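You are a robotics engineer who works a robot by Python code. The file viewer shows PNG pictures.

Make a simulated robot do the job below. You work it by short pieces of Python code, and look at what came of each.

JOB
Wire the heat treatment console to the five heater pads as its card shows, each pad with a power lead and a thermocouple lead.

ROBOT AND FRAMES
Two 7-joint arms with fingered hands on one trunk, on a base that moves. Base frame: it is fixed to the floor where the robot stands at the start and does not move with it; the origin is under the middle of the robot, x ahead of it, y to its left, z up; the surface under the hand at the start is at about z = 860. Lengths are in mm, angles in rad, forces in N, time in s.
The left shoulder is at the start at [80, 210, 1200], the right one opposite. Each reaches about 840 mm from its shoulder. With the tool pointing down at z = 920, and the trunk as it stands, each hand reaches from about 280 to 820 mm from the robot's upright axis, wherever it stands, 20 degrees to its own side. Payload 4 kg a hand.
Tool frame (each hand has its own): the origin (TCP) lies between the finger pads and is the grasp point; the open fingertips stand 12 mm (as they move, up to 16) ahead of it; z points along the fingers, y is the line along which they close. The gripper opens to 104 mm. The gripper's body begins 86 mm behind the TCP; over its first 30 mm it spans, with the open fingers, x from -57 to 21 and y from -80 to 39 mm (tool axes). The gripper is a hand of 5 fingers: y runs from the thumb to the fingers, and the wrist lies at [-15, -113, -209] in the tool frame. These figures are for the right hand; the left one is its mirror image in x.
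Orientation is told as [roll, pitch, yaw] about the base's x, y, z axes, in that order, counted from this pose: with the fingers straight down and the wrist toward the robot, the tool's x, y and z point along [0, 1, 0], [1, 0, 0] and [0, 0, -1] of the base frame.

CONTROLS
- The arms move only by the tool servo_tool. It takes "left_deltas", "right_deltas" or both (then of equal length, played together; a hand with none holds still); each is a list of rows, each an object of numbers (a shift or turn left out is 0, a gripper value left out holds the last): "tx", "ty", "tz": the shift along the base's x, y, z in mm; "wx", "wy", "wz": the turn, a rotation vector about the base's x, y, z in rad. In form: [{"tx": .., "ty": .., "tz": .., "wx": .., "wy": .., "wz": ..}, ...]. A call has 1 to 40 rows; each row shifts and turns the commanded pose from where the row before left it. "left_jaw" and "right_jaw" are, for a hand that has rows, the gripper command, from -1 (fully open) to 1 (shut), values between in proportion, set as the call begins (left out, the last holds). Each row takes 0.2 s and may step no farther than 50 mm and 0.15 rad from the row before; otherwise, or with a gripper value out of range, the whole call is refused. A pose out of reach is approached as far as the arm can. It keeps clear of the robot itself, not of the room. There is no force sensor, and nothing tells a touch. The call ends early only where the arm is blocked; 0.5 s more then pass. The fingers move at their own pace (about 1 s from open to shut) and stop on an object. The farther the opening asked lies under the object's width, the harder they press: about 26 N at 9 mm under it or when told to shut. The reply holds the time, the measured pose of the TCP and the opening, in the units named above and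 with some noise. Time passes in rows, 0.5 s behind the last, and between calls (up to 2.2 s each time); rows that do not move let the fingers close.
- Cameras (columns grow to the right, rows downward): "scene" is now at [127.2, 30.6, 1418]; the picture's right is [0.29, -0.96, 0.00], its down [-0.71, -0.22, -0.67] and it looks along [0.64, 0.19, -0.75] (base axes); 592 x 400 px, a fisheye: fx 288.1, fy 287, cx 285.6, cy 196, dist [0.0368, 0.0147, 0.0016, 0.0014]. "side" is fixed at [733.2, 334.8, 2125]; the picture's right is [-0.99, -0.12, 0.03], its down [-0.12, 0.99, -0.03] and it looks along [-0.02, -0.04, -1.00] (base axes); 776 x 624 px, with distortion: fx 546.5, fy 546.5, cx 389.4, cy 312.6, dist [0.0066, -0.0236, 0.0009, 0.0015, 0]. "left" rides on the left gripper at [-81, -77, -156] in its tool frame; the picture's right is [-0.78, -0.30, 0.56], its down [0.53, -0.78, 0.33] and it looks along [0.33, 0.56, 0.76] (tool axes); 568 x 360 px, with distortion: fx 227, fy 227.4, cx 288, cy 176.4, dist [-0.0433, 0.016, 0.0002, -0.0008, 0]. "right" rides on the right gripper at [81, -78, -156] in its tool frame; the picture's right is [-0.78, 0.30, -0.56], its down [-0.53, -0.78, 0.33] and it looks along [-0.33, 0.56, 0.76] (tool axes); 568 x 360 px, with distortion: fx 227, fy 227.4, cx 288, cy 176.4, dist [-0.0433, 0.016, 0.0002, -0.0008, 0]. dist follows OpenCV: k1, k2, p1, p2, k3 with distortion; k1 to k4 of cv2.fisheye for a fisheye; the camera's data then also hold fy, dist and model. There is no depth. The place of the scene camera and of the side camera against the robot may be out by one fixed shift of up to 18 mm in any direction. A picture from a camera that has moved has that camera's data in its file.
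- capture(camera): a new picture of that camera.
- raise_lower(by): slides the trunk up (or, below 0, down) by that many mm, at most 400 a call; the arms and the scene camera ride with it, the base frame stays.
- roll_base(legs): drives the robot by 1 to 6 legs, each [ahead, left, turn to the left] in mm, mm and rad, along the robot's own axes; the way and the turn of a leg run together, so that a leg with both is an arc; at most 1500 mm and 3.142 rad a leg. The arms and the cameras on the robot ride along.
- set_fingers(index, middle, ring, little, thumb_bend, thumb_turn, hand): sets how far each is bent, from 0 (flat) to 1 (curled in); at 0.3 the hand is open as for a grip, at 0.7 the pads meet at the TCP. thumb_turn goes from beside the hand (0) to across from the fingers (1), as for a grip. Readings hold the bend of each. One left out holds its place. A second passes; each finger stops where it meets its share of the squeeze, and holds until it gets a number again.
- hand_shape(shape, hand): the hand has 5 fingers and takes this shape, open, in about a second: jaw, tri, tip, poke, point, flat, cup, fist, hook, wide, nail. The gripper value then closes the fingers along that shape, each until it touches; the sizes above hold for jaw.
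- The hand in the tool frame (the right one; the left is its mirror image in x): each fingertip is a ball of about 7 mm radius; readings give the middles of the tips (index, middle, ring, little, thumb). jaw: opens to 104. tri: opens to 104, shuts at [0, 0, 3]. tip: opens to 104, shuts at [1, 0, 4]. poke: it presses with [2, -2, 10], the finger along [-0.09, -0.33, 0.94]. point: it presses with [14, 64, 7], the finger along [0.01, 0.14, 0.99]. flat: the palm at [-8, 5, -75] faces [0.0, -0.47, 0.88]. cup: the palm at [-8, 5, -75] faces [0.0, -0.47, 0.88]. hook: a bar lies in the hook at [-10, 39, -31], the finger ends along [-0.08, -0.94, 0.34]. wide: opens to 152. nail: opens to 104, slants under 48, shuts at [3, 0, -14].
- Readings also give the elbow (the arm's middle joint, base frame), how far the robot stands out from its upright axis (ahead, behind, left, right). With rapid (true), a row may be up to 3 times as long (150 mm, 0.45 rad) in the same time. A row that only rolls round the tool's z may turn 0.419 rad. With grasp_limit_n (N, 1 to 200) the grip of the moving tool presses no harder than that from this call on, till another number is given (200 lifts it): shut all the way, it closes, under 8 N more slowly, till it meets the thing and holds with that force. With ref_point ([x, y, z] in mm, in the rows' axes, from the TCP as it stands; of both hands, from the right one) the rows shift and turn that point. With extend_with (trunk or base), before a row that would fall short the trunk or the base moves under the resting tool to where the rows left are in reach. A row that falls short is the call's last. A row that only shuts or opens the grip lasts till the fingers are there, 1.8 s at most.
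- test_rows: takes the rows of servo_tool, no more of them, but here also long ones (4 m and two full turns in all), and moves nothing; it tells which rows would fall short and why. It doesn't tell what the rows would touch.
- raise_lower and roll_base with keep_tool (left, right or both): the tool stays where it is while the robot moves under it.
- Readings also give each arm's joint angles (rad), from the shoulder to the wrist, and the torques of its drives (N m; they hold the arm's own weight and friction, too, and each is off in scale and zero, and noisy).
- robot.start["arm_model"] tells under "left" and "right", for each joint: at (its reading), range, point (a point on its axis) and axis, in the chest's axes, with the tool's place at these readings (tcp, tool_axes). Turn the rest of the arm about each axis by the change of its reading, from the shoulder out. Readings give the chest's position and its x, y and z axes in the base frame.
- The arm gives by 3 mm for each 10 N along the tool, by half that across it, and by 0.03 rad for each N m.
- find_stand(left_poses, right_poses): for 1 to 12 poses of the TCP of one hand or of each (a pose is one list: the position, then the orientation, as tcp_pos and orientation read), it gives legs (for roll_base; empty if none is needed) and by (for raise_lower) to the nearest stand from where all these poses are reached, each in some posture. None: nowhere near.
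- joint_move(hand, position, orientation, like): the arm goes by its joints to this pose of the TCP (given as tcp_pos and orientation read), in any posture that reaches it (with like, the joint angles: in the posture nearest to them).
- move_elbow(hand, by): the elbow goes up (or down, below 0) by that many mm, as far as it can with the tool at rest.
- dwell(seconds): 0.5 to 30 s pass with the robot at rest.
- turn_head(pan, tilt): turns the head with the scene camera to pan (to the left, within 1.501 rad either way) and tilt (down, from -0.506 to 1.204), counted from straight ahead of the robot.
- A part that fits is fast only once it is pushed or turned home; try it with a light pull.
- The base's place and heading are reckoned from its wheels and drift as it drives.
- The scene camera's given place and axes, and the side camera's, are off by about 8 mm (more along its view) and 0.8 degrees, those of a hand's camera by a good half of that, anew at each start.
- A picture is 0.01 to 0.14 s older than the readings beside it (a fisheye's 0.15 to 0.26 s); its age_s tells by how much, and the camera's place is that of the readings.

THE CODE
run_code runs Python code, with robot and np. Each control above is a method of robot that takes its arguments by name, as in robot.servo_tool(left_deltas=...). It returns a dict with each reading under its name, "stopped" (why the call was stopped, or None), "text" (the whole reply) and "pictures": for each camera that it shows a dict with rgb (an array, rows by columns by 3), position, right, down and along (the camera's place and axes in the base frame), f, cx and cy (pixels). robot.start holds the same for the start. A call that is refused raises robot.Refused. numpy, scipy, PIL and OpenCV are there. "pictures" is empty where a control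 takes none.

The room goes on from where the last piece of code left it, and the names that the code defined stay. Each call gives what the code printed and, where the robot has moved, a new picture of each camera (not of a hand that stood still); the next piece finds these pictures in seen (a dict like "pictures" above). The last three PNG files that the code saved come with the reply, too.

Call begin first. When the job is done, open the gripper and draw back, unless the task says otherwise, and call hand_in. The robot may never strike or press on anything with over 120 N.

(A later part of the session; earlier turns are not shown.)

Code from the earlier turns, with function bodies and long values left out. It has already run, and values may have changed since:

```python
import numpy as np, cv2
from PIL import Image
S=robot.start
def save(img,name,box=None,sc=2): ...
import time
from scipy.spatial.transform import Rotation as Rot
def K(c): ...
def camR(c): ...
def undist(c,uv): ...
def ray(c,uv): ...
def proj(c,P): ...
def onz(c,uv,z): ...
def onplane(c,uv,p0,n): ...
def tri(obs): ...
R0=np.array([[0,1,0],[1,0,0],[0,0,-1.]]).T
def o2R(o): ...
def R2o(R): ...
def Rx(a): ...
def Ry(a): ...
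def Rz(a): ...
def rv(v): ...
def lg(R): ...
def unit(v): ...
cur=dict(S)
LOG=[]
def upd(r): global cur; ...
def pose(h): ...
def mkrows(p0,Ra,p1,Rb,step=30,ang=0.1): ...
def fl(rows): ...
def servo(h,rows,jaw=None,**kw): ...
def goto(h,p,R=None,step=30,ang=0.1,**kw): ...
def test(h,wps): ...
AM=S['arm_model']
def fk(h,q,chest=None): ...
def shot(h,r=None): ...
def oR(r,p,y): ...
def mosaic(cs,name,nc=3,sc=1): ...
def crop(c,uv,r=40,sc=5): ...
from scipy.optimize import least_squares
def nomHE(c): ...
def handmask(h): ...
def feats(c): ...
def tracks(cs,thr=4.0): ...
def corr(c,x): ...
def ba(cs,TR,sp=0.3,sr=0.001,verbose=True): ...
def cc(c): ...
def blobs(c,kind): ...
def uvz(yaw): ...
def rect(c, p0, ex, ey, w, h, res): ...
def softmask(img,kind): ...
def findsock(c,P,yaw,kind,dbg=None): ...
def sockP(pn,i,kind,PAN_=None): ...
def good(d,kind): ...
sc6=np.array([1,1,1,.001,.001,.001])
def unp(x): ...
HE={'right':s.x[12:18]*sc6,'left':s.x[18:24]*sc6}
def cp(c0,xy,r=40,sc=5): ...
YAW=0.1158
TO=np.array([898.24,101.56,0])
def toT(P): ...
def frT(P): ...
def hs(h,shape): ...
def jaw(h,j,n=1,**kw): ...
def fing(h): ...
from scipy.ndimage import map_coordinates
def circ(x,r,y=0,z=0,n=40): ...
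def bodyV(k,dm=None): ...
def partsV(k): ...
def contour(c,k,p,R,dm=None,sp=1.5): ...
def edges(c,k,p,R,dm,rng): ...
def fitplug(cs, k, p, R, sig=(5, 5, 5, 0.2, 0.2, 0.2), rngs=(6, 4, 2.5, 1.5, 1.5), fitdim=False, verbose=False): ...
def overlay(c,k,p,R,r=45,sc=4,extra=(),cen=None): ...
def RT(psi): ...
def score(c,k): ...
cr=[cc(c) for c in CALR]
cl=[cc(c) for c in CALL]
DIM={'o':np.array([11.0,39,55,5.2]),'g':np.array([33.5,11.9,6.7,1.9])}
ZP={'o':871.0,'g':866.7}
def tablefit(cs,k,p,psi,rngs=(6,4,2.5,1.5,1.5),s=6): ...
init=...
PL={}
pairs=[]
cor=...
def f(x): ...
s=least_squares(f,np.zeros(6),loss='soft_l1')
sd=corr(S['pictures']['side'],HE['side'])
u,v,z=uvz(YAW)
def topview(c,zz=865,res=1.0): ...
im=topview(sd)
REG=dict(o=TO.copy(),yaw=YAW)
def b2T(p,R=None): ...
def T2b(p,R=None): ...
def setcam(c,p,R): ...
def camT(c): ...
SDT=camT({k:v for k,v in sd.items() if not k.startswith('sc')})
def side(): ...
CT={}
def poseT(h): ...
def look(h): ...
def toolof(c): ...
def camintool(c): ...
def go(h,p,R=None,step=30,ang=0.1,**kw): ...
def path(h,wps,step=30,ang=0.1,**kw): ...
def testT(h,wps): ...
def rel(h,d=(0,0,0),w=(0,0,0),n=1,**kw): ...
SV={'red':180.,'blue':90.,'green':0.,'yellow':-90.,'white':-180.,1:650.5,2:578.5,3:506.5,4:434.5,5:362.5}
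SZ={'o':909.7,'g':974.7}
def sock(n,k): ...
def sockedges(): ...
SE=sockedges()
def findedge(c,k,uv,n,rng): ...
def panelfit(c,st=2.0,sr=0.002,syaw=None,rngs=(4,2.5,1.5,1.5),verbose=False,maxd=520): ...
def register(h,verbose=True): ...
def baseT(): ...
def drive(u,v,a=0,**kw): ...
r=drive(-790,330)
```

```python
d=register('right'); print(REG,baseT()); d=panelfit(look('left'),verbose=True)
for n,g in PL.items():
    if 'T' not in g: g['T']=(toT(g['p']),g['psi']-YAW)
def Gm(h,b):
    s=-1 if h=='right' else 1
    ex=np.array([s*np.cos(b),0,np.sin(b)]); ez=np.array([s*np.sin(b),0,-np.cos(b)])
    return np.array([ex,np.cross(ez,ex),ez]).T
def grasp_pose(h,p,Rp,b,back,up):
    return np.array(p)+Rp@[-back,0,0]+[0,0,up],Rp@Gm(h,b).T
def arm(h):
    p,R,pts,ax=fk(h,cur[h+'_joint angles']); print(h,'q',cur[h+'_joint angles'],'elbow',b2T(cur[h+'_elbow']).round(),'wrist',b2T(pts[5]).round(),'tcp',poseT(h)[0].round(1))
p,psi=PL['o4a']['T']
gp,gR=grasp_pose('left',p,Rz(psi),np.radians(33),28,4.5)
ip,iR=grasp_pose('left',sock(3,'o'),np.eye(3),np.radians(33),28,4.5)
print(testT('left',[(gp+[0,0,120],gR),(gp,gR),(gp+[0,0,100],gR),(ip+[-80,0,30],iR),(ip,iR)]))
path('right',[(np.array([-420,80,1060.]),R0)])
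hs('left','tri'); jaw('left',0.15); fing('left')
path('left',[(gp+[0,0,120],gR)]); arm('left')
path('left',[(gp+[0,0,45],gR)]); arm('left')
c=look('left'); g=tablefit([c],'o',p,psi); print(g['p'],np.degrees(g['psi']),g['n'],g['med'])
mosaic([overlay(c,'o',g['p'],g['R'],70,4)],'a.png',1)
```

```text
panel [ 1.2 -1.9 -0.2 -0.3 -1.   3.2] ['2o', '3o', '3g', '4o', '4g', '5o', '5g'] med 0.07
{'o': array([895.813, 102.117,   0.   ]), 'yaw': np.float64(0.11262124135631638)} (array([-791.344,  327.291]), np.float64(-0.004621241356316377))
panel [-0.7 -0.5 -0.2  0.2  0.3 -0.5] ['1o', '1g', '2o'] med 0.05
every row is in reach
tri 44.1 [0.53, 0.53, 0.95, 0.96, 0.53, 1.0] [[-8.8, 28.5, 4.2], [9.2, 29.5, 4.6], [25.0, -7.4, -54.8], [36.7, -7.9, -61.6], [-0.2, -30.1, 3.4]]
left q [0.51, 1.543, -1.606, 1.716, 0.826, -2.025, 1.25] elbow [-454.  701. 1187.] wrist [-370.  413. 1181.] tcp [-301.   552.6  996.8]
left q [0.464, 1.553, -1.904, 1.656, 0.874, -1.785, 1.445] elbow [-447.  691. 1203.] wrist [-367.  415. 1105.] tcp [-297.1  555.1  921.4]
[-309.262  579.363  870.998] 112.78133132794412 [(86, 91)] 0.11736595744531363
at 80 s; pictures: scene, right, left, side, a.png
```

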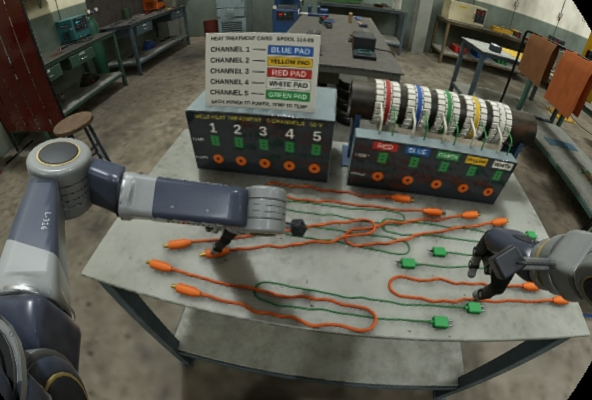

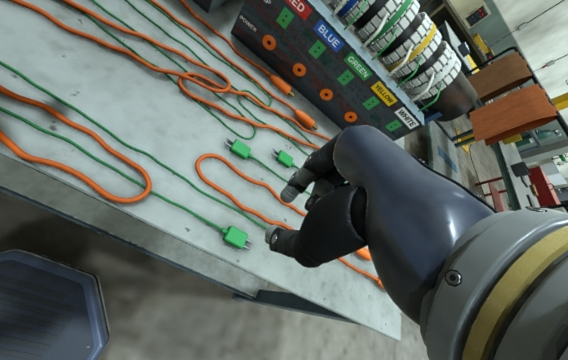

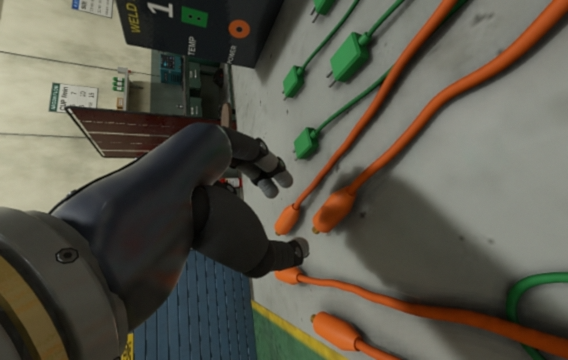

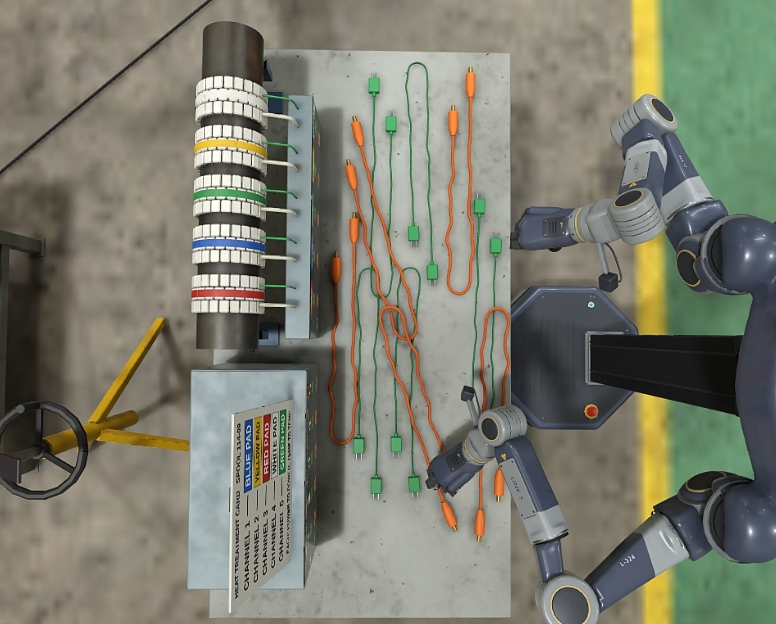

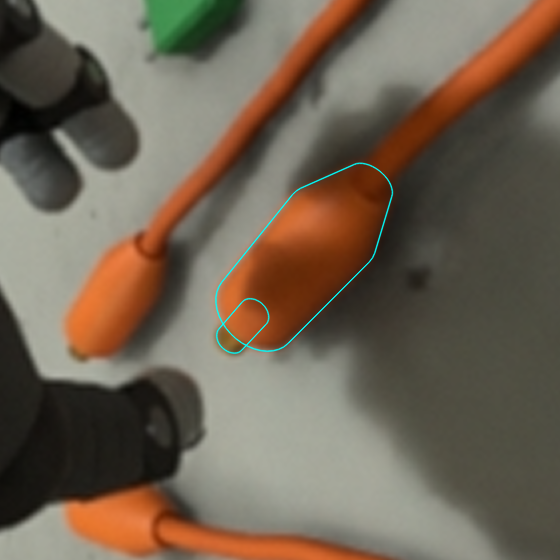

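```python
def moveby(h,c,p,R,step=15,ang=0.08,**kw):
    p0,Ra=toolof(c); d=np.array(p)-p0; w=lg(R@Ra.T)
    n=int(max(1,np.ceil(np.linalg.norm(d)/step),np.ceil(np.linalg.norm(w)/ang)))
    return rel(h,d,w,n,**kw)
def inhand(c,k,pt,Rt,sig=(4,3,4,.001,.15,.15),rngs=(5,3,2,1.5),verbose=True):
    ct=camintool(c); f=fitplug([ct],k,pt,Rt,sig,rngs=rngs,verbose=verbose); return f,ct
jaw('left',0.3); fing('left')
B=np.radians(33)
gp,gR=grasp_pose('left',g['p'],g['R'],B,28,5)
moveby('left',c,gp+[0,0,12],gR)
c=look('left'); g=tablefit([c],'o',g['p'],g['psi'],(3,2,1.5),2); print(g['p'],np.degrees(g['psi']),g['n'],g['med'],toolof(c)[0],gp)
ims=[overlay(c,'o',g['p'],g['R'],55,4)]
gp,gR=grasp_pose('left',g['p'],g['R'],B,28,5)
moveby('left',c,gp,gR,6)
c=look('left'); ims.append(overlay(c,'o',g['p'],g['R'],55,4)); print(toolof(c)[0],gp); fing('left')
jaw('left',1.0); fing('left')
c=look('left'); ims.append(overlay(c,'o',g['p'],g['R'],55,4))
tp,tR=toolof(c); pt=tR.T@(g['p']-tp); Rt=tR.T@g['R']; print(pt,Rt[:,0])
rel('left',[0,0,60],n=5); fing('left')
c=look('left'); f,ct=inhand(c,'o',pt,Rt); print(f['p'],f['R'][:,0]); ims.append(overlay(ct,'o',f['p'],f['R'],55,4))
mosaic(ims,'a.png',4)
```

```text
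tri 35.2 [0.56, 0.56, 0.95, 0.96, 0.57, 1.0] [[-9.2, 25.1, 3.7], [8.3, 24.6, 3.8], [25.0, -7.4, -54.8], [35.8, -8.1, -61.2], [-0.1, -25.9, 3.0]]
[-309.513  578.111  870.997] 112.86105507682355 [(89, 94)] 0.24097042991822795 [-298.291  554.455  886.985] [-298.42   553.547  876.   ]
[-299.483  552.303  877.052] [-298.635  552.311  876.   ]
tri 35.6 [0.56, 0.56, 0.95, 0.96, 0.57, 1.0] [[-8.1, 25.0, 3.6], [8.3, 24.6, 3.8], [25.0, -7.4, -54.8], [35.8, -8.1, -61.2], [-0.1, -25.9, 3.0]]
tri 14.8 [0.64, 0.65, 0.99, 1.0, 0.63, 1.0] [[-7.9, 15.2, 4.4], [9.6, 14.1, 2.8], [24.9, -6.7, -60.7], [36.5, -8.5, -67.1], [1.3, -15.1, 2.2]]
[19.947  0.669 20.452] [ 0.836 -0.003  0.549]
tri 14.7 [0.63, 0.66, 1.0, 1.0, 0.63, 1.0] [[-7.9, 15.2, 4.4], [9.0, 12.9, 3.2], [24.7, -5.2, -66.1], [36.3, -6.1, -71.2], [-0.3, -14.6, 1.8]]
fit [(54, 101)] med 0.17 sd [1.317 1.073 1.005 0.001 0.041 0.042] shift [ 0.792  3.644  1.604 -0.    -0.088  0.116]
[22.462 -5.862 17.553] [ 0.875 -0.118  0.47 ]
at 86 s; pictures: scene, left, side, a.png
```

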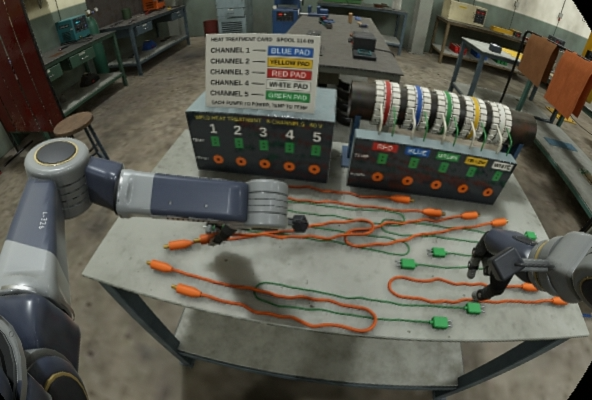

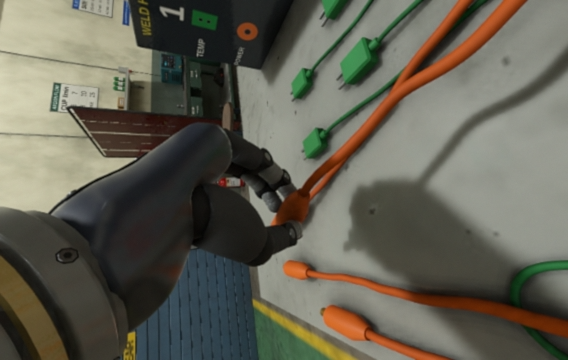

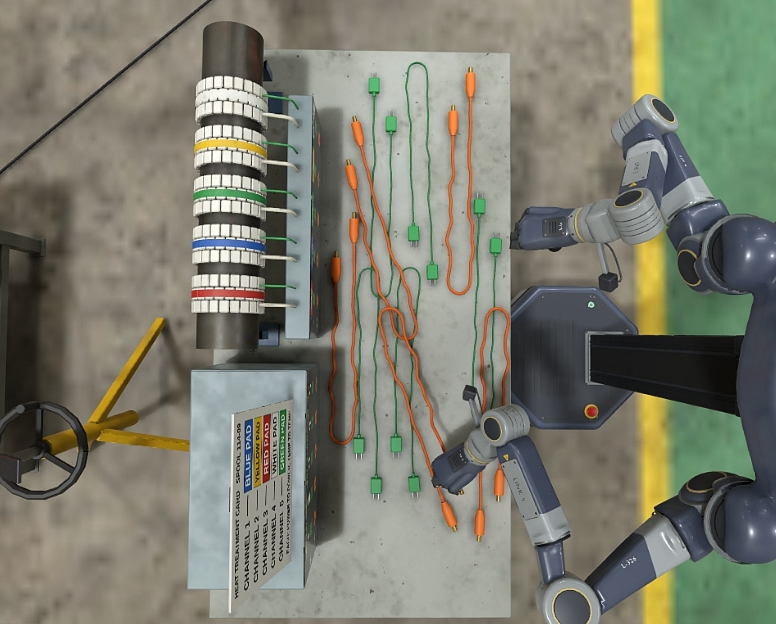

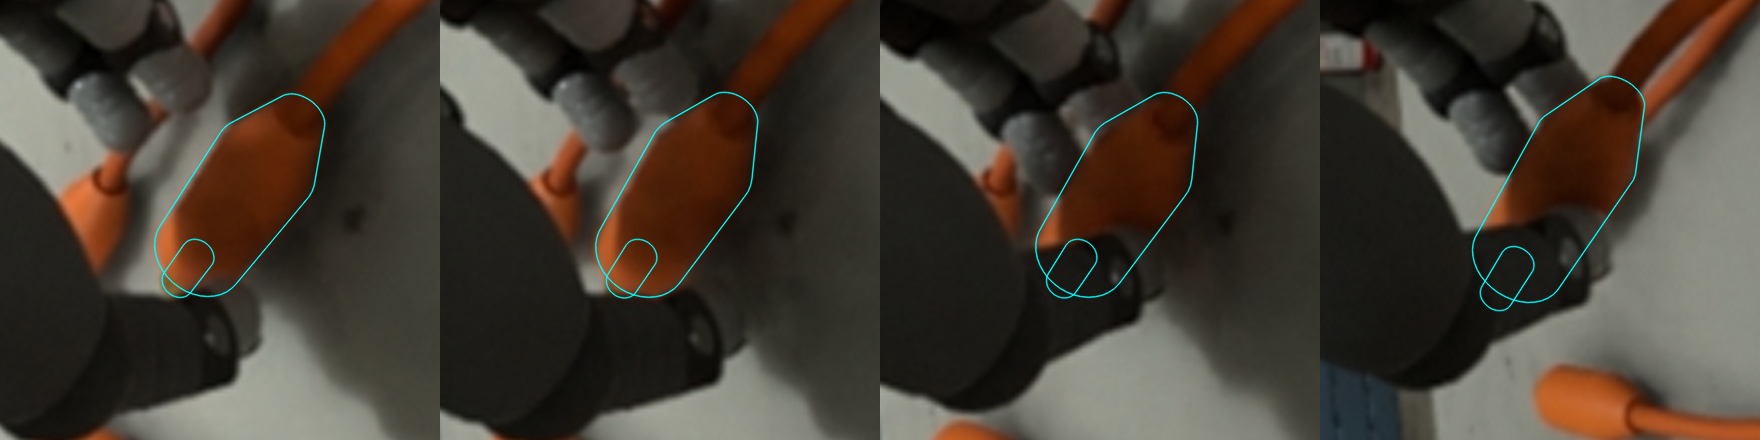

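```python
HSP=np.array([(0,18,3,9),(0,-20,3,9),(9,25,-20,10),(-9,25,-20,10),(8,35,-45,12),(-9,35,-45,12),(10,25,-80,14),(-10,25,-80,14),(-30,22,-80,14),(-46,18,-85,13),(-27,25,-42,12),(-42,18,-48,11),(-38,-5,-60,10),(0,-25,-15,11),(0,-40,-35,14),(5,-45,-65,22),(-17,-10,-100,38),(-17,-40,-120,38),(-15,-65,-146,38),(-15,-90,-179,40),(-15,-113,-209,54),(81,-78,-156,26),(45,-72,-153,14)],float)
def hsph(h,p,R):
    X=HSP[:,:3]*([1,1,1] if h=='right' else [-1,1,1]); return p+X@R.T,HSP[:,3]
BOX=[([-439,-408,820],[260,888,860]),([0,-225,860],[70,258,1030]),([0,321,860],[270,728,1070]),([25,385,1070],[110,715,1300]),([25,-330,860],[230,300,1130])]
def envd(P,r):
    D=[]
    for lo,hi in BOX:
        q=np.maximum(np.array(lo)-P,P-np.array(hi)); D.append(np.linalg.norm(np.maximum(q,0),axis=1)+np.minimum(q.max(1),0)-r)
    return np.min(D,0)
def chestT(base=None,dz=0):
    c,C=b2T(cur['chest position'],np.array(cur['chest axes']).T)
    if base is not None: c=c+np.r_[np.array(base)-baseT()[0],0]
    return c+[0,0,dz],C
def armsph(h,q,ch=None):
    p,R,pts,ax=fk(h,q,ch or chestT()); P,r=hsph(h,p,R)
    F=[pts[3]*(1-t)+pts[4]*t for t in(0,.5)]+[pts[4]*(1-t)+pts[5]*t for t in(0,.25,.5,.75)]+[pts[1]*(1-t)+pts[3]*t for t in(.4,.7)]
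    return np.vstack([P,F]),np.r_[r,[55,45,42,42,42,42,55,55]]
def ik(h,p,R,q0=None,ch=None,it=60):
    ch=ch or chestT(); q=np.array(cur[h+'_joint angles'] if q0 is None else q0,float); rg=np.array(AM[h]['range'])+[0.03,-0.03]
    for i in range(it):
        pc,Rc,pts,ax=fk(h,q,ch); e=np.r_[(p-pc)/300,lg(R@Rc.T)]
        if np.linalg.norm(e)<2e-3: return q
        J=np.vstack([np.cross(ax,pc-pts).T/300,ax.T]); n=np.linalg.norm(e)
        if n>0.4: e*=0.4/n
        W=np.ones(7)
        for _ in range(2):
            Jw=J*W; dq=W*(Jw.T@np.linalg.solve(Jw@Jw.T+1e-3*np.eye(6),e))
            lim=((q+dq<rg[:,0])|(q+dq>rg[:,1])); 
            if not lim.any(): break
            W[lim]=0.05
        q=np.clip(q+dq,rg[:,0],rg[:,1])
    return None
def pair(A,B): return (np.linalg.norm(A[0][:,None]-B[0][None],axis=2)-A[1][:,None]-B[1][None]).min()
def viewposes(h,target,dirs,other,dists=(190,220,250),minclr=25,top=5,ch=None):
    out=[]; tc,Rc=CT[h]; sgn=1 if h=='right' else -1
    for dr in dirs:
      dr=unit(dr)
      for D in dists:
        C=target+D*dr
        for nx,ny in((-.45,-.2),(-.7,-.2),(-.45,.2),(-.7,.2),(-.3,-.45),(-.9,0)):
            dt=Rc@unit([nx*sgn,ny,1]); Ra=Rot.align_vectors([-dr],[dt])[0].as_matrix()
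            for a in np.arange(0,6.28,0.2618):
                R=rv(-dr*a)@Ra; p=C-R@tc; Sp=hsph(h,p,R); cl_=min(envd(*Sp).min(),pair(Sp,other)-10)
                if cl_<minclr: continue
                turn=np.linalg.norm(lg(R@R0.T))
                if turn>1.9: continue
                out.append((D+40*turn-min(cl_,50)+ (30 if nx<-.8 else 0),p,R,cl_,D,dr))
    out.sort(key=lambda o:o[0]); res=[]
    for o in out[:80]:
        q=ik(h,o[1],o[2],ch=ch)
        if q is None: continue
        Sp=armsph(h,q,ch)
        if min(envd(*Sp).min(),pair(Sp,other)-10)<minclr: continue
        res.append(o+(q,))
        if len(res)>=top: break
    return res
H={'left':dict(k='o',p=f['p'],R=f['R'])}
def toolfor(h,pp,Rp):
    R=Rp@H[h]['R'].T; return np.array(pp)-R@H[h]['p'],R
ip,iR=toolfor('left',sock(3,'o')+[-30,0,0],np.eye(3))
qi=ik('left',ip,iR); print(qi,envd(*armsph('left',qi)).round())
ip0,_=toolfor('left',sock(3,'o'),np.eye(3)); print(envd(*hsph('left',ip0,iR)).round())
t=time.time()
VP=viewposes('right',sock(3,'o')+[-25,0,0],[(-0.1,-0.8,0.6),(-0.25,-0.8,0.5),(-0.2,-0.9,0.35),(-0.3,-0.65,0.7),(-0.4,-0.8,0.45)],armsph('left',qi))
print(time.time()-t)
for o in VP: print(round(o[0]),o[1].round(),R2o(o[2]),round(o[3]),o[4],o[5],o[6])
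```

```text
[ 0.25   1.448 -2.044  0.199  2.831 -1.158 -2.186] [ 43.  43.  58.  53.  79.  64.  94.  77.  59.  48.  46.  36.  43.  52.  57.  66.  52.  58.  69.  80.  81. 127. 148. 261. 257. 246. 235. 195. 144. 312. 277.]
[ 20.  16.  39.  23.  49.  34.  64.  46.  29.  17.  16.   6.  13.  22.  26.  36.  22.  27.  38.  49.  52. 127. 117.]
0.4112677574157715
269 [-154.  440.  925.] [ 1.029  0.831 -0.004] 33 250 [-0.3   -0.649  0.699] [-0.097  1.2   -0.8    0.405  1.443 -1.153  0.932]
274 [-123.  426.  910.] [ 0.859  0.744 -0.352] 27 250 [-0.3   -0.649  0.699] [-0.061  1.156 -0.855  0.569  1.173 -1.027  1.28 ]
275 [-163.  438.  927.] [ 0.418  1.052 -1.039] 41 250 [-0.3   -0.649  0.699] [-0.086  1.178 -0.843  0.68   1.103 -1.311  1.905]
279 [-149.  414.  911.] [ 0.563  0.884 -0.736] 26 250 [-0.3   -0.649  0.699] [-0.053  1.176 -0.89   0.66   1.074 -1.244  1.642]
282 [-135.  445.  923.] [ 0.855  0.931 -0.538] 28 250 [-0.3   -0.649  0.699] [-0.069  1.133 -0.832  0.655  1.131 -1.08   1.608]
at 86 s; pictures: none, as the robot has not moved
```

```python
def viewposes(h,target,dirs,other,dists=(220,260,300,340),minclr=40,top=5,ch=None,zmin=950,Rref=None):
    out=[]; tc,Rc=CT[h]; sgn=1 if h=='right' else -1; Rref=R0 if Rref is None else Rref
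    for i,dr in enumerate(dirs):
      dr=unit(dr)
      for D in dists:
        C=target+D*dr
        for nx,ny in((-.45,-.2),(-.7,-.2),(-.45,.2),(-.7,.2),(-.3,-.45),(-.9,0),(-.7,-.45),(-.7,.45)):
            dt=Rc@unit([nx*sgn,ny,1]); Ra=Rot.align_vectors([-dr],[dt])[0].as_matrix()
            for a in np.arange(0,6.28,0.2618):
                R=rv(-dr*a)@Ra; p=C-R@tc; turn=np.linalg.norm(lg(R@Rref.T))
                if turn>2.0 or p[2]<zmin: continue
                Sp=hsph(h,p,R); cl_=min(envd(*Sp).min(),pair(Sp,other)-10)
                if cl_<minclr: continue
                out.append((D*0.6+40*turn-min(cl_,70)+ (20 if nx<-.8 else 0)+15*i,p,R,cl_,D,dr))
    out.sort(key=lambda o:o[0]); res=[]
    for o in out[:120]:
        q=ik(h,o[1],o[2],ch=ch)
        if q is None or q[3]<0.35: continue
        Sp=armsph(h,q,ch)
        if min(envd(*Sp).min(),pair(Sp,other)-10)<minclr: continue
        res.append(o+(q,))
        if len(res)>=top: break
    return res
rel('left',[0,0,30],n=2)
drive(-742,330,keep_tool='left'); arm('left')
ip,iR=toolfor('left',sock(3,'o')+[-70,0,10],np.eye(3))
p0,Ra=poseT('left'); mid=(np.array([-230,530,970.]),rv(lg(iR@Ra.T)*0.6)@Ra)
print(testT('left',[mid,(ip,iR)]))
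path('left',[mid,(ip,iR)],20,0.08); arm('left'); fing('left')
register('left')
ip,iR=toolfor('left',sock(3,'o')+[-25,0,0],np.eye(3)); qi=ik('left',ip,iR); print(qi)
VP=viewposes('right',sock(3,'o')+[-25,0,0],[(-0.15,-0.9,0.35),(-0.25,-0.8,0.5),(-0.1,-0.8,0.6),(-0.4,-0.8,0.45),(-0.3,-0.65,0.7)],armsph('left',qi))
for o in VP: print(round(o[0]),o[1].round(),R2o(o[2]),round(o[3]),o[4],o[5],o[6])
```

```text
base (array([-740.477,  333.916]), np.float64(-0.004621241356316377))
left q [0.487, 1.691, -1.862, 1.873, 1.038, -1.89, 1.564] elbow [-404.  697. 1242.] wrist [-367.  412. 1149.] tcp [-297.7  551.5  964.2]
every row is in reach
path err left [-0.1   -2.284  3.553] [-0.003  0.     0.002]
left q [0.714, 1.361, -1.552, 1.056, 2.039, -0.965, -1.742] elbow [-450.  752. 1141.] wrist [-175.  624. 1120.] tcp [-98.9 501.8 928.1]
tri 15.5 [0.64, 0.66, 1.0, 1.0, 0.63, 1.0] [[-7.7, 15.6, 4.7], [9.1, 12.7, 2.9], [25.5, -4.3, -66.3], [36.3, -6.1, -71.2], [0.2, -15.8, 3.2]]
panel [-1.1  0.2 -0.3  0.7  0.2 -0.3] ['redo', 'redg', 'blueo', 'blueg', '2o', '3o', '3g', '5o'] med 0.10
[ 0.52   1.345 -1.485  0.695  2.098 -1.052 -1.92 ]
210 [-197.  400.  967.] [ 1.312  1.437 -0.064] 61 300 [-0.256 -0.82   0.512] [ 0.241  0.926 -0.825  1.071  1.468 -1.405  1.793]
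215 [-170.  417.  972.] [1.781 1.085 0.414] 53 300 [-0.256 -0.82   0.512] [ 0.214  0.861 -0.782  0.999  1.569 -1.175  1.374]
221 [-189.  444.  954.] [ 0.413  1.217 -0.943] 63 260 [-0.3   -0.649  0.699] [ 0.06   1.054 -0.866  1.019  1.235 -1.422  1.971]
222 [-145.  380.  960.] [1.362 0.949 0.393] 48 300 [-0.1   -0.796  0.597] [ 0.073  1.166 -0.796  0.463  1.665 -1.431  0.811]
222 [-181.  384.  992.] [1.781 1.085 0.414] 74 340 [-0.256 -0.82   0.512] [ 0.321  0.848 -0.797  1.114  1.565 -1.248  1.425]
at 95 s; pictures: scene, right, left, side
```

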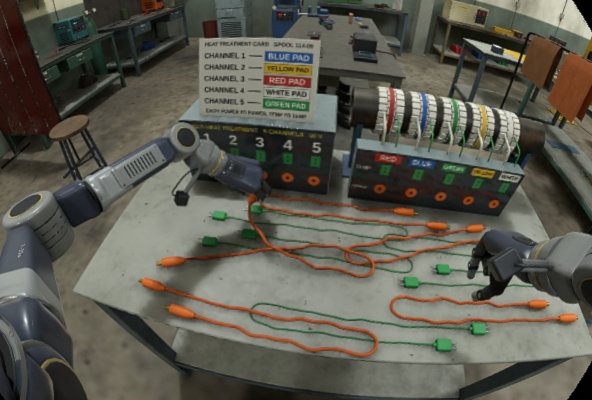

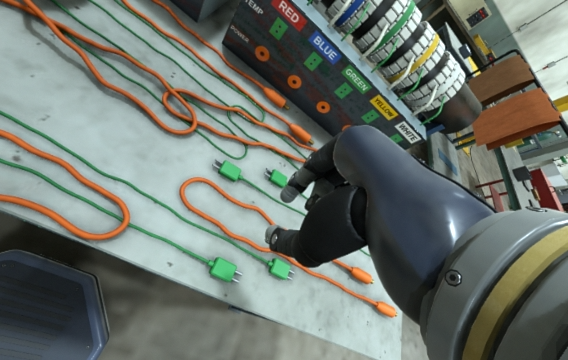

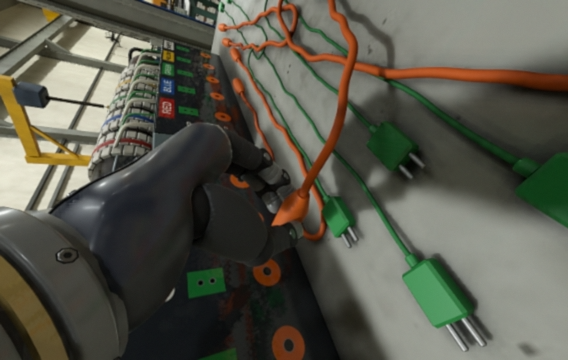

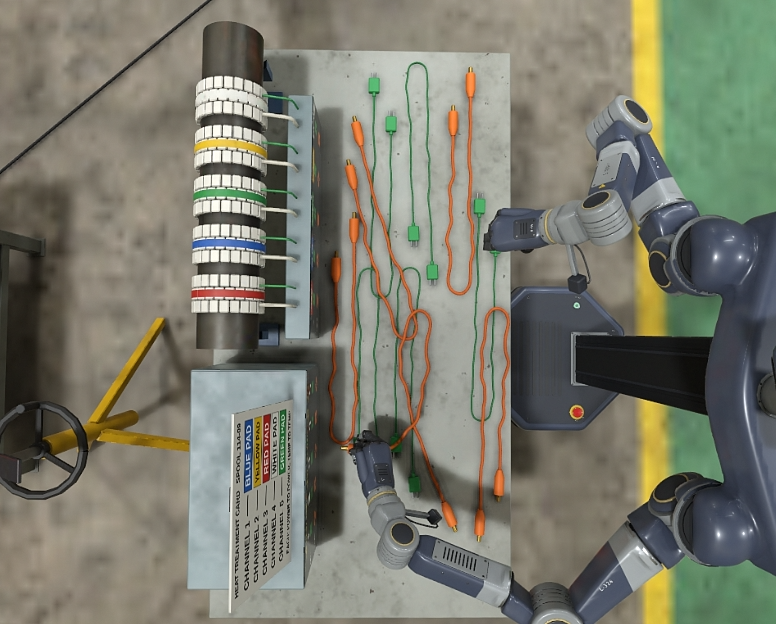

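```python
def oth(h): return 'left' if h=='right' else 'right'
def clear(h,wps,skip=0):
    p0,Ra=poseT(h); q=np.array(cur[h+'_joint angles']); O=armsph(oth(h),cur[oth(h)+'_joint angles']); me=mo=1e9
    for p,R in wps:
        p=np.array(p,float); w=lg(R@Ra.T); n=int(max(1,np.ceil(np.linalg.norm(p-p0)/25),np.ceil(np.linalg.norm(w)/0.12)))
        for t in np.arange(1,n+1)/n:
            pp,RR=p0+(p-p0)*t,rv(w*t)@Ra; q2=ik(h,pp,RR,q) if q is not None else None
            Sp=hsph(h,pp,RR)
            if q2 is not None:
                q=q2; A=armsph(h,q); Sp=(np.vstack([Sp[0],A[0][len(HSP):]]),A[1])
            me=min(me,envd(Sp[0][skip:],Sp[1][skip:]).min()); mo=min(mo,pair(Sp,O))
        p0,Ra=p,R
    return me,mo
def spath(h,wps,step=30,ang=0.1,me=10,mo=25,skip=0,**kw):
    e,o=clear(h,wps,skip); t=testT(h,wps)
    if e<me or o<mo or not t.startswith('every'): raise RuntimeError('path %s: env %.0f other %.0f %s'%(h,e,o,t))
    r=path(h,wps,step,ang,**kw)
    if r['stopped']: raise RuntimeError('stopped')
    return r
o=VP[0]
spath('right',[(o[1]+[-60,-80,60],o[2]),(o[1],o[2])]); arm('right')
def both(h,verbose=False):
    a=panelfit(look(h),verbose=verbose); b=panelfit(look(oth(h)),verbose=verbose); return a,b
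def heldfit(h,a,others,sig=(3,3,3,.001,.1,.1),rngs=(5,3,2,1.5),verbose=True):
    tp,tR=toolof(a); k=H[h]['k']
    if k=='g' and sig[3]<0.01: sig=tuple(sig[:3])+(sig[4],)+tuple(sig[4:])
    f=fitplug([a]+others,k,tp+tR@H[h]['p'],tR@H[h]['R'],sig,rngs=rngs,verbose=verbose)
    f['pt']=tR.T@(f['p']-tp); f['Rt']=tR.T@f['R']; return f
a,b=both('left',True); s_=side()
f=heldfit('left',a,[b,s_]); print(f['p'],f['R'][:,0],f['pt'],f['Rt'][:,0])
mosaic([overlay(a,'o',f['p'],f['R'],50,5),overlay(b,'o',f['p'],f['R'],50,5),overlay(s_,'o',f['p'],f['R'],25,10)],'a.png',3)
```

```text
right q [0.339, 1.019, -1.066, 1.101, 1.662, -1.3, 1.808] elbow [-431.   24. 1032.] wrist [-188.  192. 1087.] tcp [-196.2  400.7  965.9]
panel [0.2 0.2 0.5 0.8 0.1 0.5] ['redo', 'redg', '2o', '3o', '3g', '5o'] med 0.09
panel [ 0.8  0.8  0.1 -1.1  0.9  2.8] ['1g', '2o', '2g', '3o', '3g', '4o', '4g'] med 0.09
fit [(56, 92), (44, 93), (13, 45)] med 0.14 sd [0.143 0.135 0.111 0.001 0.006 0.007] shift [ 1.363 -2.947 -2.52   0.     0.114 -0.096]
[-70.086 501.189 916.879] [ 0.989 -0.093 -0.113] [21.409 -0.721 23.115] [ 0.821 -0.022  0.571]
at 100 s; pictures: scene, right, side, a.png
```

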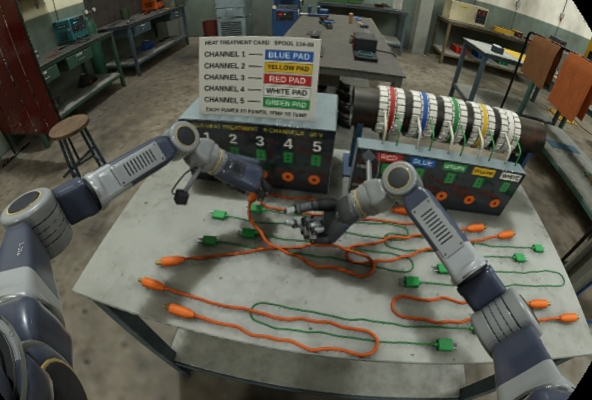

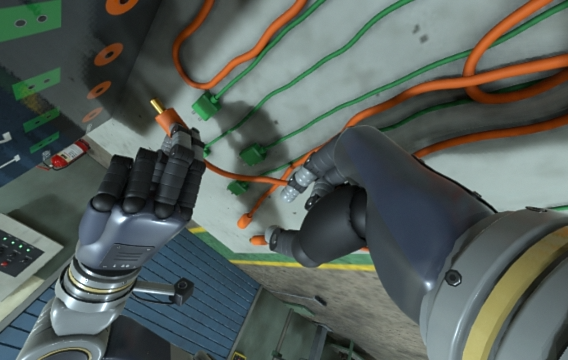

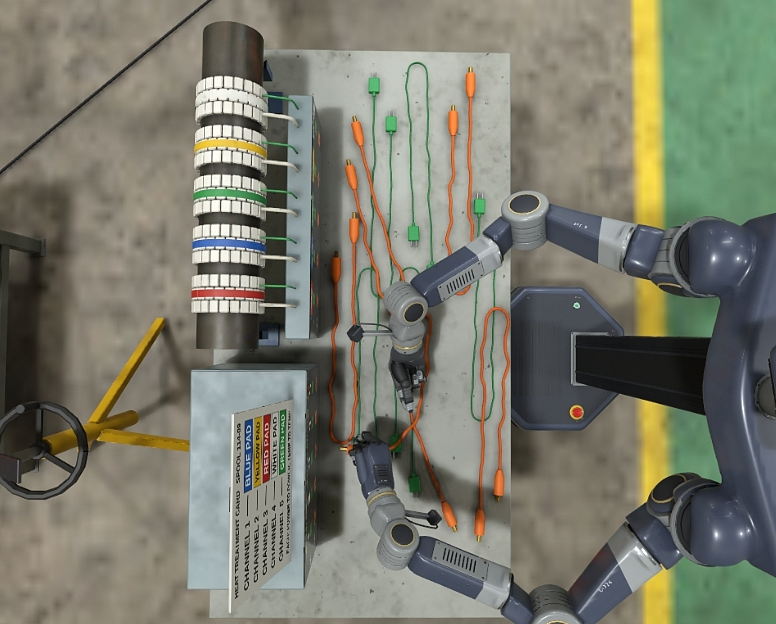

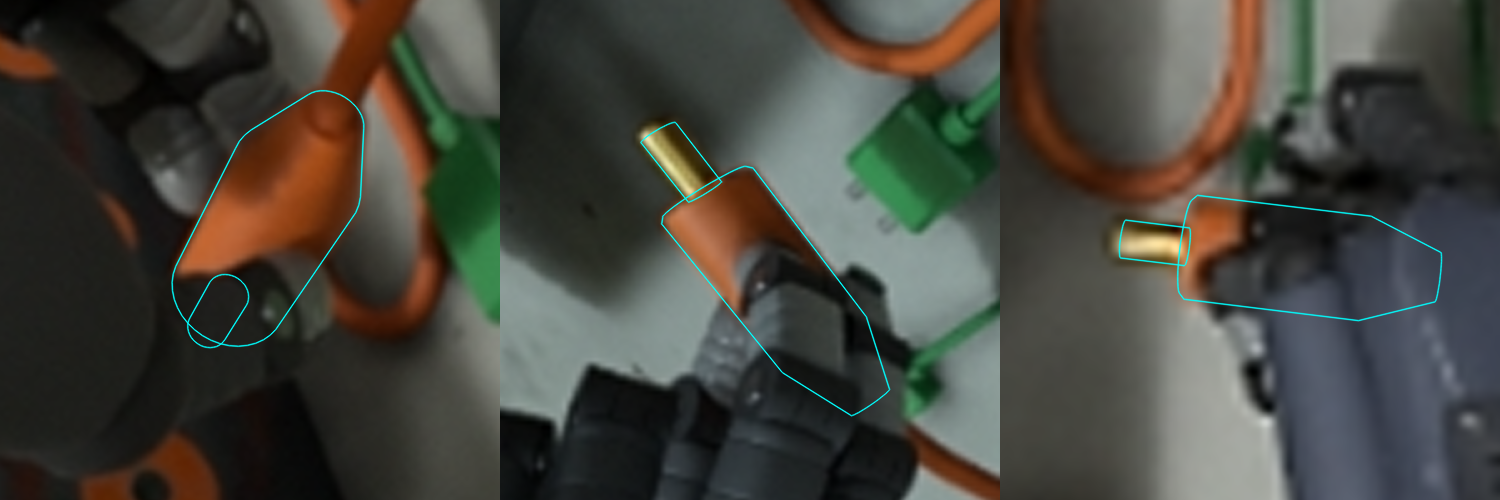

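```python
def partsV(k):
    if k=='o': return [np.vstack([circ(0,4),circ(14.5,4),circ(16,2.8)])]
    return [np.vstack([circ(0,2,y,0,16),circ(14,2,y,0,16)]) for y in(-5.5,5.5)]+[np.vstack([circ(-DIM['g'][0],4),circ(-DIM['g'][0]-7,4)])]
def keep(h,f): H[h]['p'],H[h]['R']=f['pt'],f['Rt']
def wantR(h,Rp):
    # plug attitude square to the panel, nearest to Rp
    if H[h]['k']=='o': return Rot.align_vectors([[1,0,0]],[Rp[:,0]])[0].as_matrix()@Rp
    return Rx(np.pi/2*np.sign(Rp[2,1]))
def measure(h,n,useside=True,sig=(2,2,2,.001,.05,.05),rngs=(4,2.5,1.5,1.5),tag=''):
    a,b=both(h); os_=[b]+([side()] if useside else []); f=heldfit(h,a,os_,sig,rngs,False); k=H[h]['k']
    e=f['p']-sock(n,k); w=lg(f['R']@wantR(h,f['R']).T); tip=e+f['R'][:,0]*15
    print(tag,'face',e.round(1),'tip',tip.round(1),'ang',np.degrees(w).round(1),'in hand',f['pt'].round(1),f['Rt'][:,0].round(3),'tcp',toolof(a)[0].round(1),f['n'],'%.2f'%f['med'],'w',cur[h+'_gripper_width'])
    f['cams']=[a]+os_; f['e']=e; f['w']=w; f['tip']=tip; f['k']=k; f['sock']=sock(n,k); return f
def views(f,sc=4):
    r=[50,50,25]; return [overlay(c,f['k'],f['p'],f['R'],r[i],sc*50//r[i],extra=[f['sock']]) for i,c in enumerate(f['cams'])]
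def lineup(h,n,f,u,step=12):
    keep(h,f); p,R=toolfor(h,sock(n,H[h]['k'])+[u,0,0],wantR(h,f['R']))
    return moveby(h,f['cams'][0],p,R,step,0.05)
keep('left',f); f=measure('left',3)
lineup('left',3,f,-35); f=measure('left',3)
lineup('left',3,f,-23); f=measure('left',3)
mosaic(views(f),'a.png',3)
```

```text
face [-70.1  -5.4   7.1] tip [-55.3  -6.8   5.4] ang [-0.   6.6 -5.5] in hand [21.4 -0.7 23.1] [ 0.82  -0.019  0.572] tcp [-99.7 504.  927.1] [(56, 92), (44, 93), (13, 45)] 0.13 w 14.4
 face [-35.   -1.3   0. ] tip [-20.   -1.5   0.4] ang [-0.  -1.4 -0.8] in hand [21.7 -0.1 23. ] [ 0.835 -0.008  0.551] tcp [-66.  505.7 916.2] [(53, 92), (42, 100), (15, 45)] 0.17 w 14.7
 face [-23.6   0.1  -1.6] tip [-8.7 -0.2 -2.6] ang [ 0.   3.9 -1.1] in hand [20.7 -0.2 24. ] [0.797 0.01  0.604] tcp [-54.1 506.7 916.9] [(51, 89), (38, 102), (12, 45)] 0.09 w 14.4
at 103 s; pictures: scene, left, side, a.png
```

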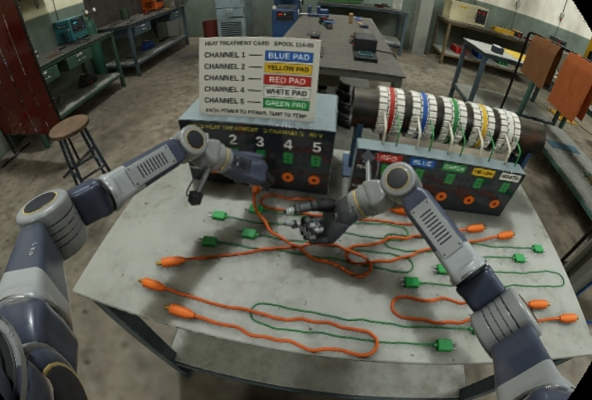

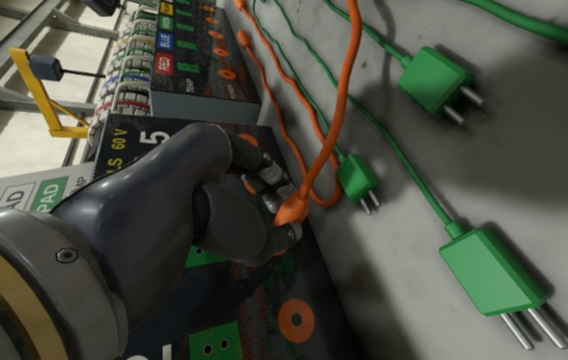

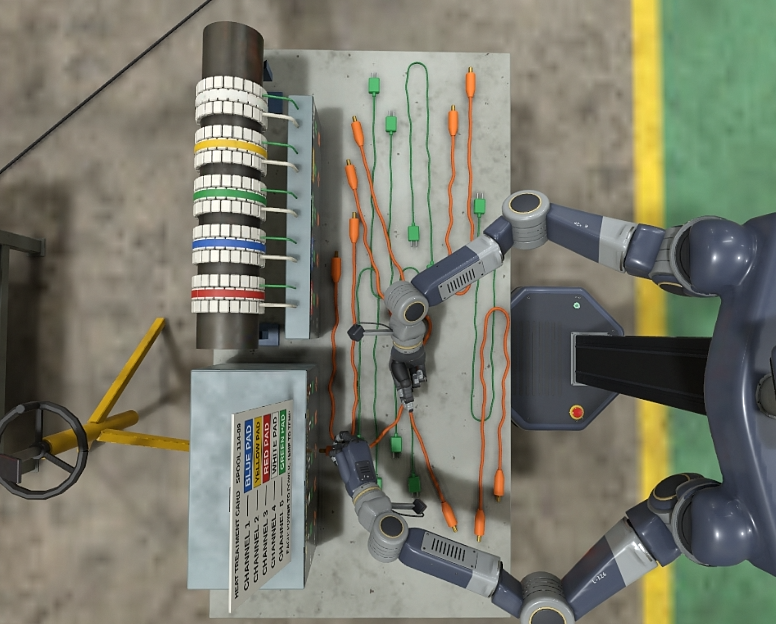

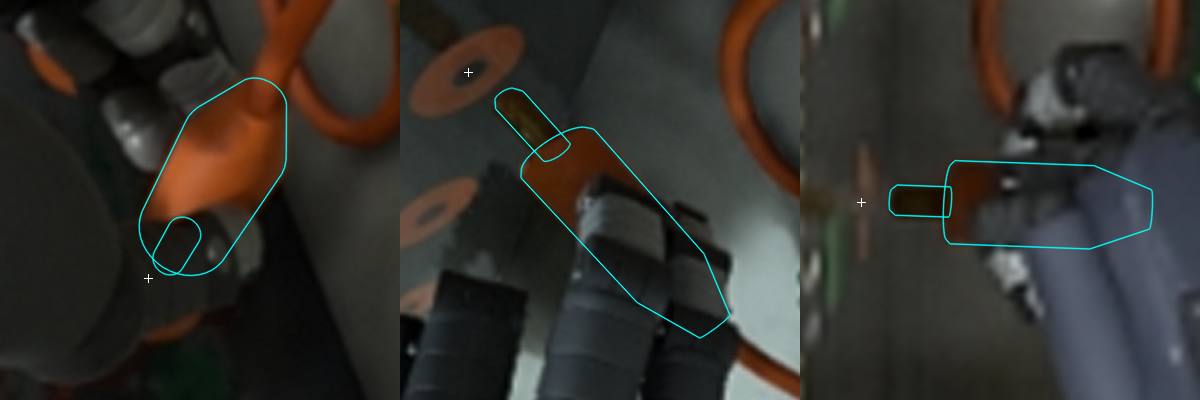

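```python
def bright(im,g=0.6): return (255*(im/255.)**g).astype(np.uint8)
f=measure('left',3)
lineup('left',3,f,-20); f=measure('left',3); V1=views(f)
upd(robot.dwell(seconds=2)); f=measure('left',3); fing('left')
mosaic([bright(i) for i in V1],'a.png',3)
```

```text
face [-23.6   0.2  -1.6] tip [-8.6 -0.1 -2.6] ang [ 0.   4.  -1.1] in hand [20.6 -0.3 24. ] [0.796 0.009 0.605] tcp [-54.  506.7 916.8] [(50, 89), (38, 102), (12, 45)] 0.11 w 14.4
 face [-19.8   0.5   0.5] tip [-4.8  0.6  0.8] ang [-0.  -0.9  0.3] in hand [20.6 -0.3 23.5] [0.805 0.004 0.594] tcp [-50.4 506.4 916.4] [(55, 90), (39, 104), (14, 45)] 0.08 w 14.4
 face [-19.6   0.6   0.4] tip [-4.6  0.8  0.7] ang [-0.  -1.1  0.7] in hand [20.8 -0.6 23.6] [ 0.806 -0.003  0.592] tcp [-50.5 506.2 916.2] [(54, 91), (37, 104), (14, 45)] 0.09 w 14.5
tri 14.5 [0.64, 0.66, 1.0, 1.0, 0.64, 1.0] [[-8.4, 14.3, 4.0], [9.3, 12.9, 2.9], [25.5, -4.3, -66.3], [36.3, -6.1, -71.2], [0.7, -16.1, 3.4]]
at 105 s; pictures: scene, left, side, a.png
```

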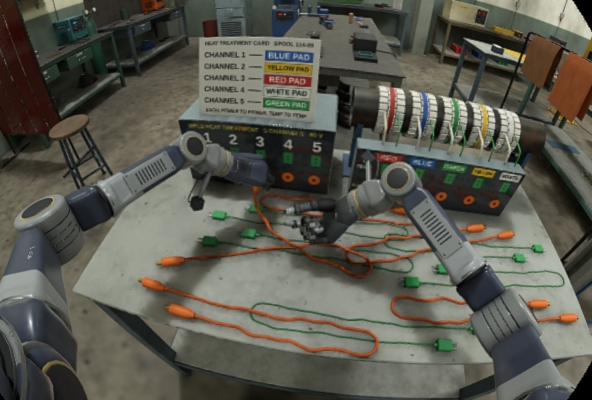

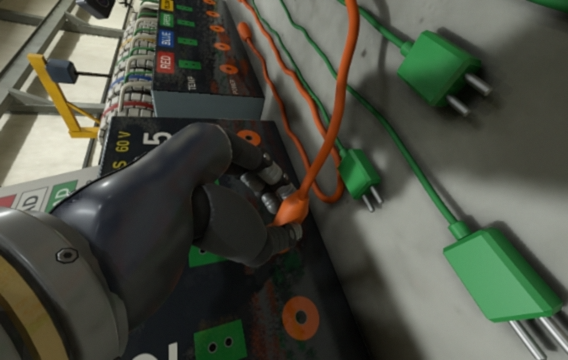

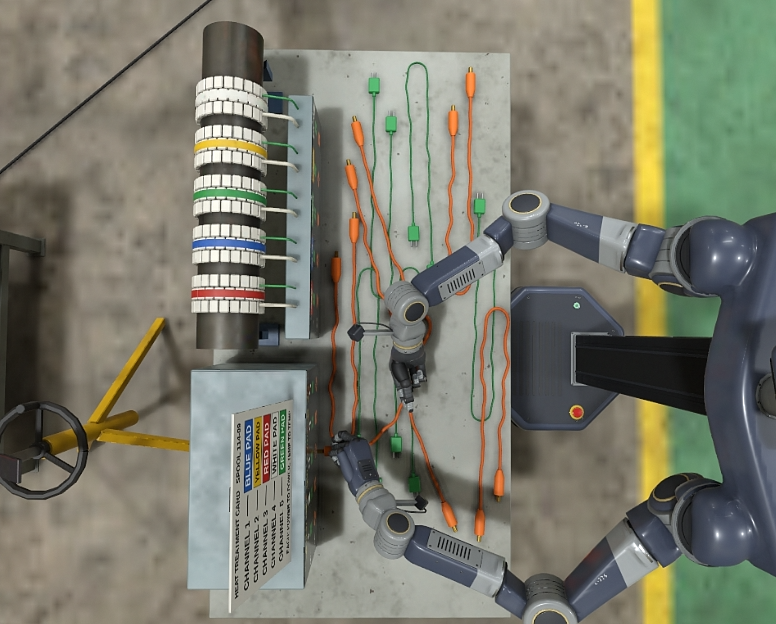

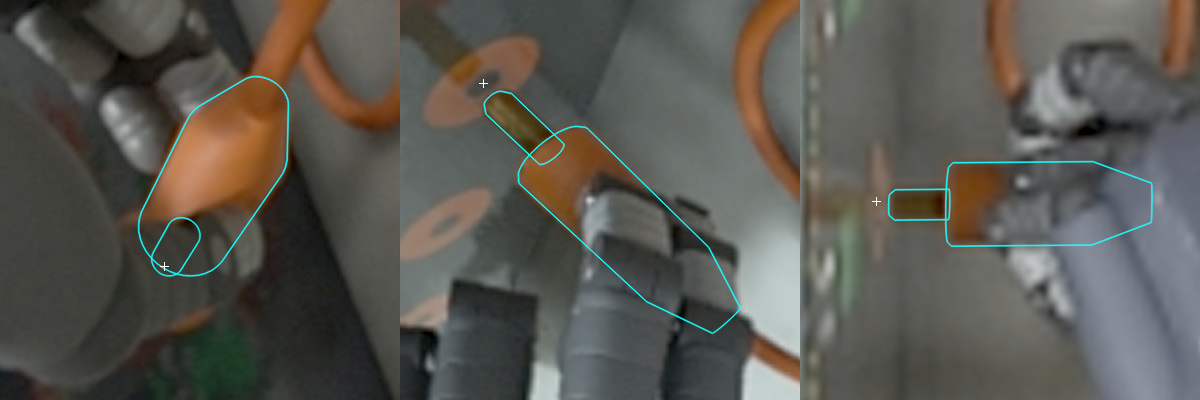

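```python
def tau(h): return np.array(cur[h+'_joint torques'])
def force(h,t0):
    p,R,pts,ax=fk(h,cur[h+'_joint angles'],chestT()); J=np.cross(ax,p-pts)/1000; w=np.array([1,1,1,1.5,3,3,3.])
    return np.linalg.lstsq(J*w[:,None],(tau(h)-t0)*w,rcond=None)[0]
rel('left',[2,-0.7,-0.6],n=1); t0=tau('left')
V1=[]
for st in (6,5,5):
    rel('left',[st,0,0],n=3); u0=f['e'][0]; f=measure('left',3); print('  F',force('left',t0).round(1),cur['left_fingertips'][0],cur['left_fingertips'][4]); V1+=views(f)
    if f['e'][0]-u0<st*0.5: break
mosaic([bright(i) for i in V1[-3:]],'a.png',3)
```

```text
face [-12.8  -0.6  -0.1] tip [ 2.1 -0.4  0.3] ang [-0.  -1.4  0.8] in hand [20.7 -0.6 23.4] [ 0.81  -0.005  0.587] tcp [-43.5 505.  915.7] [(56, 91), (37, 107), (14, 45)] 0.10 w 14.5
  F [0.9 0.3 0.2] [-8.4, 14.3, 4.0] [0.7, -16.1, 3.4]
 face [-10.8  -0.5  -0.4] tip [ 4.2 -0.6 -0.1] ang [-0.  -1.4 -0.3] in hand [19.  -0.3 23.1] [0.812 0.013 0.584] tcp [-39.9 505.5 916.2] [(55, 91), (36, 107), (12, 45)] 0.13 w 13.3
  F [ 5.  -0.3 -1.1] [-11.4, 14.4, 4.3] [-0.1, -15.8, 3.0]
at 108 s; pictures: scene, left, side, a.png
```

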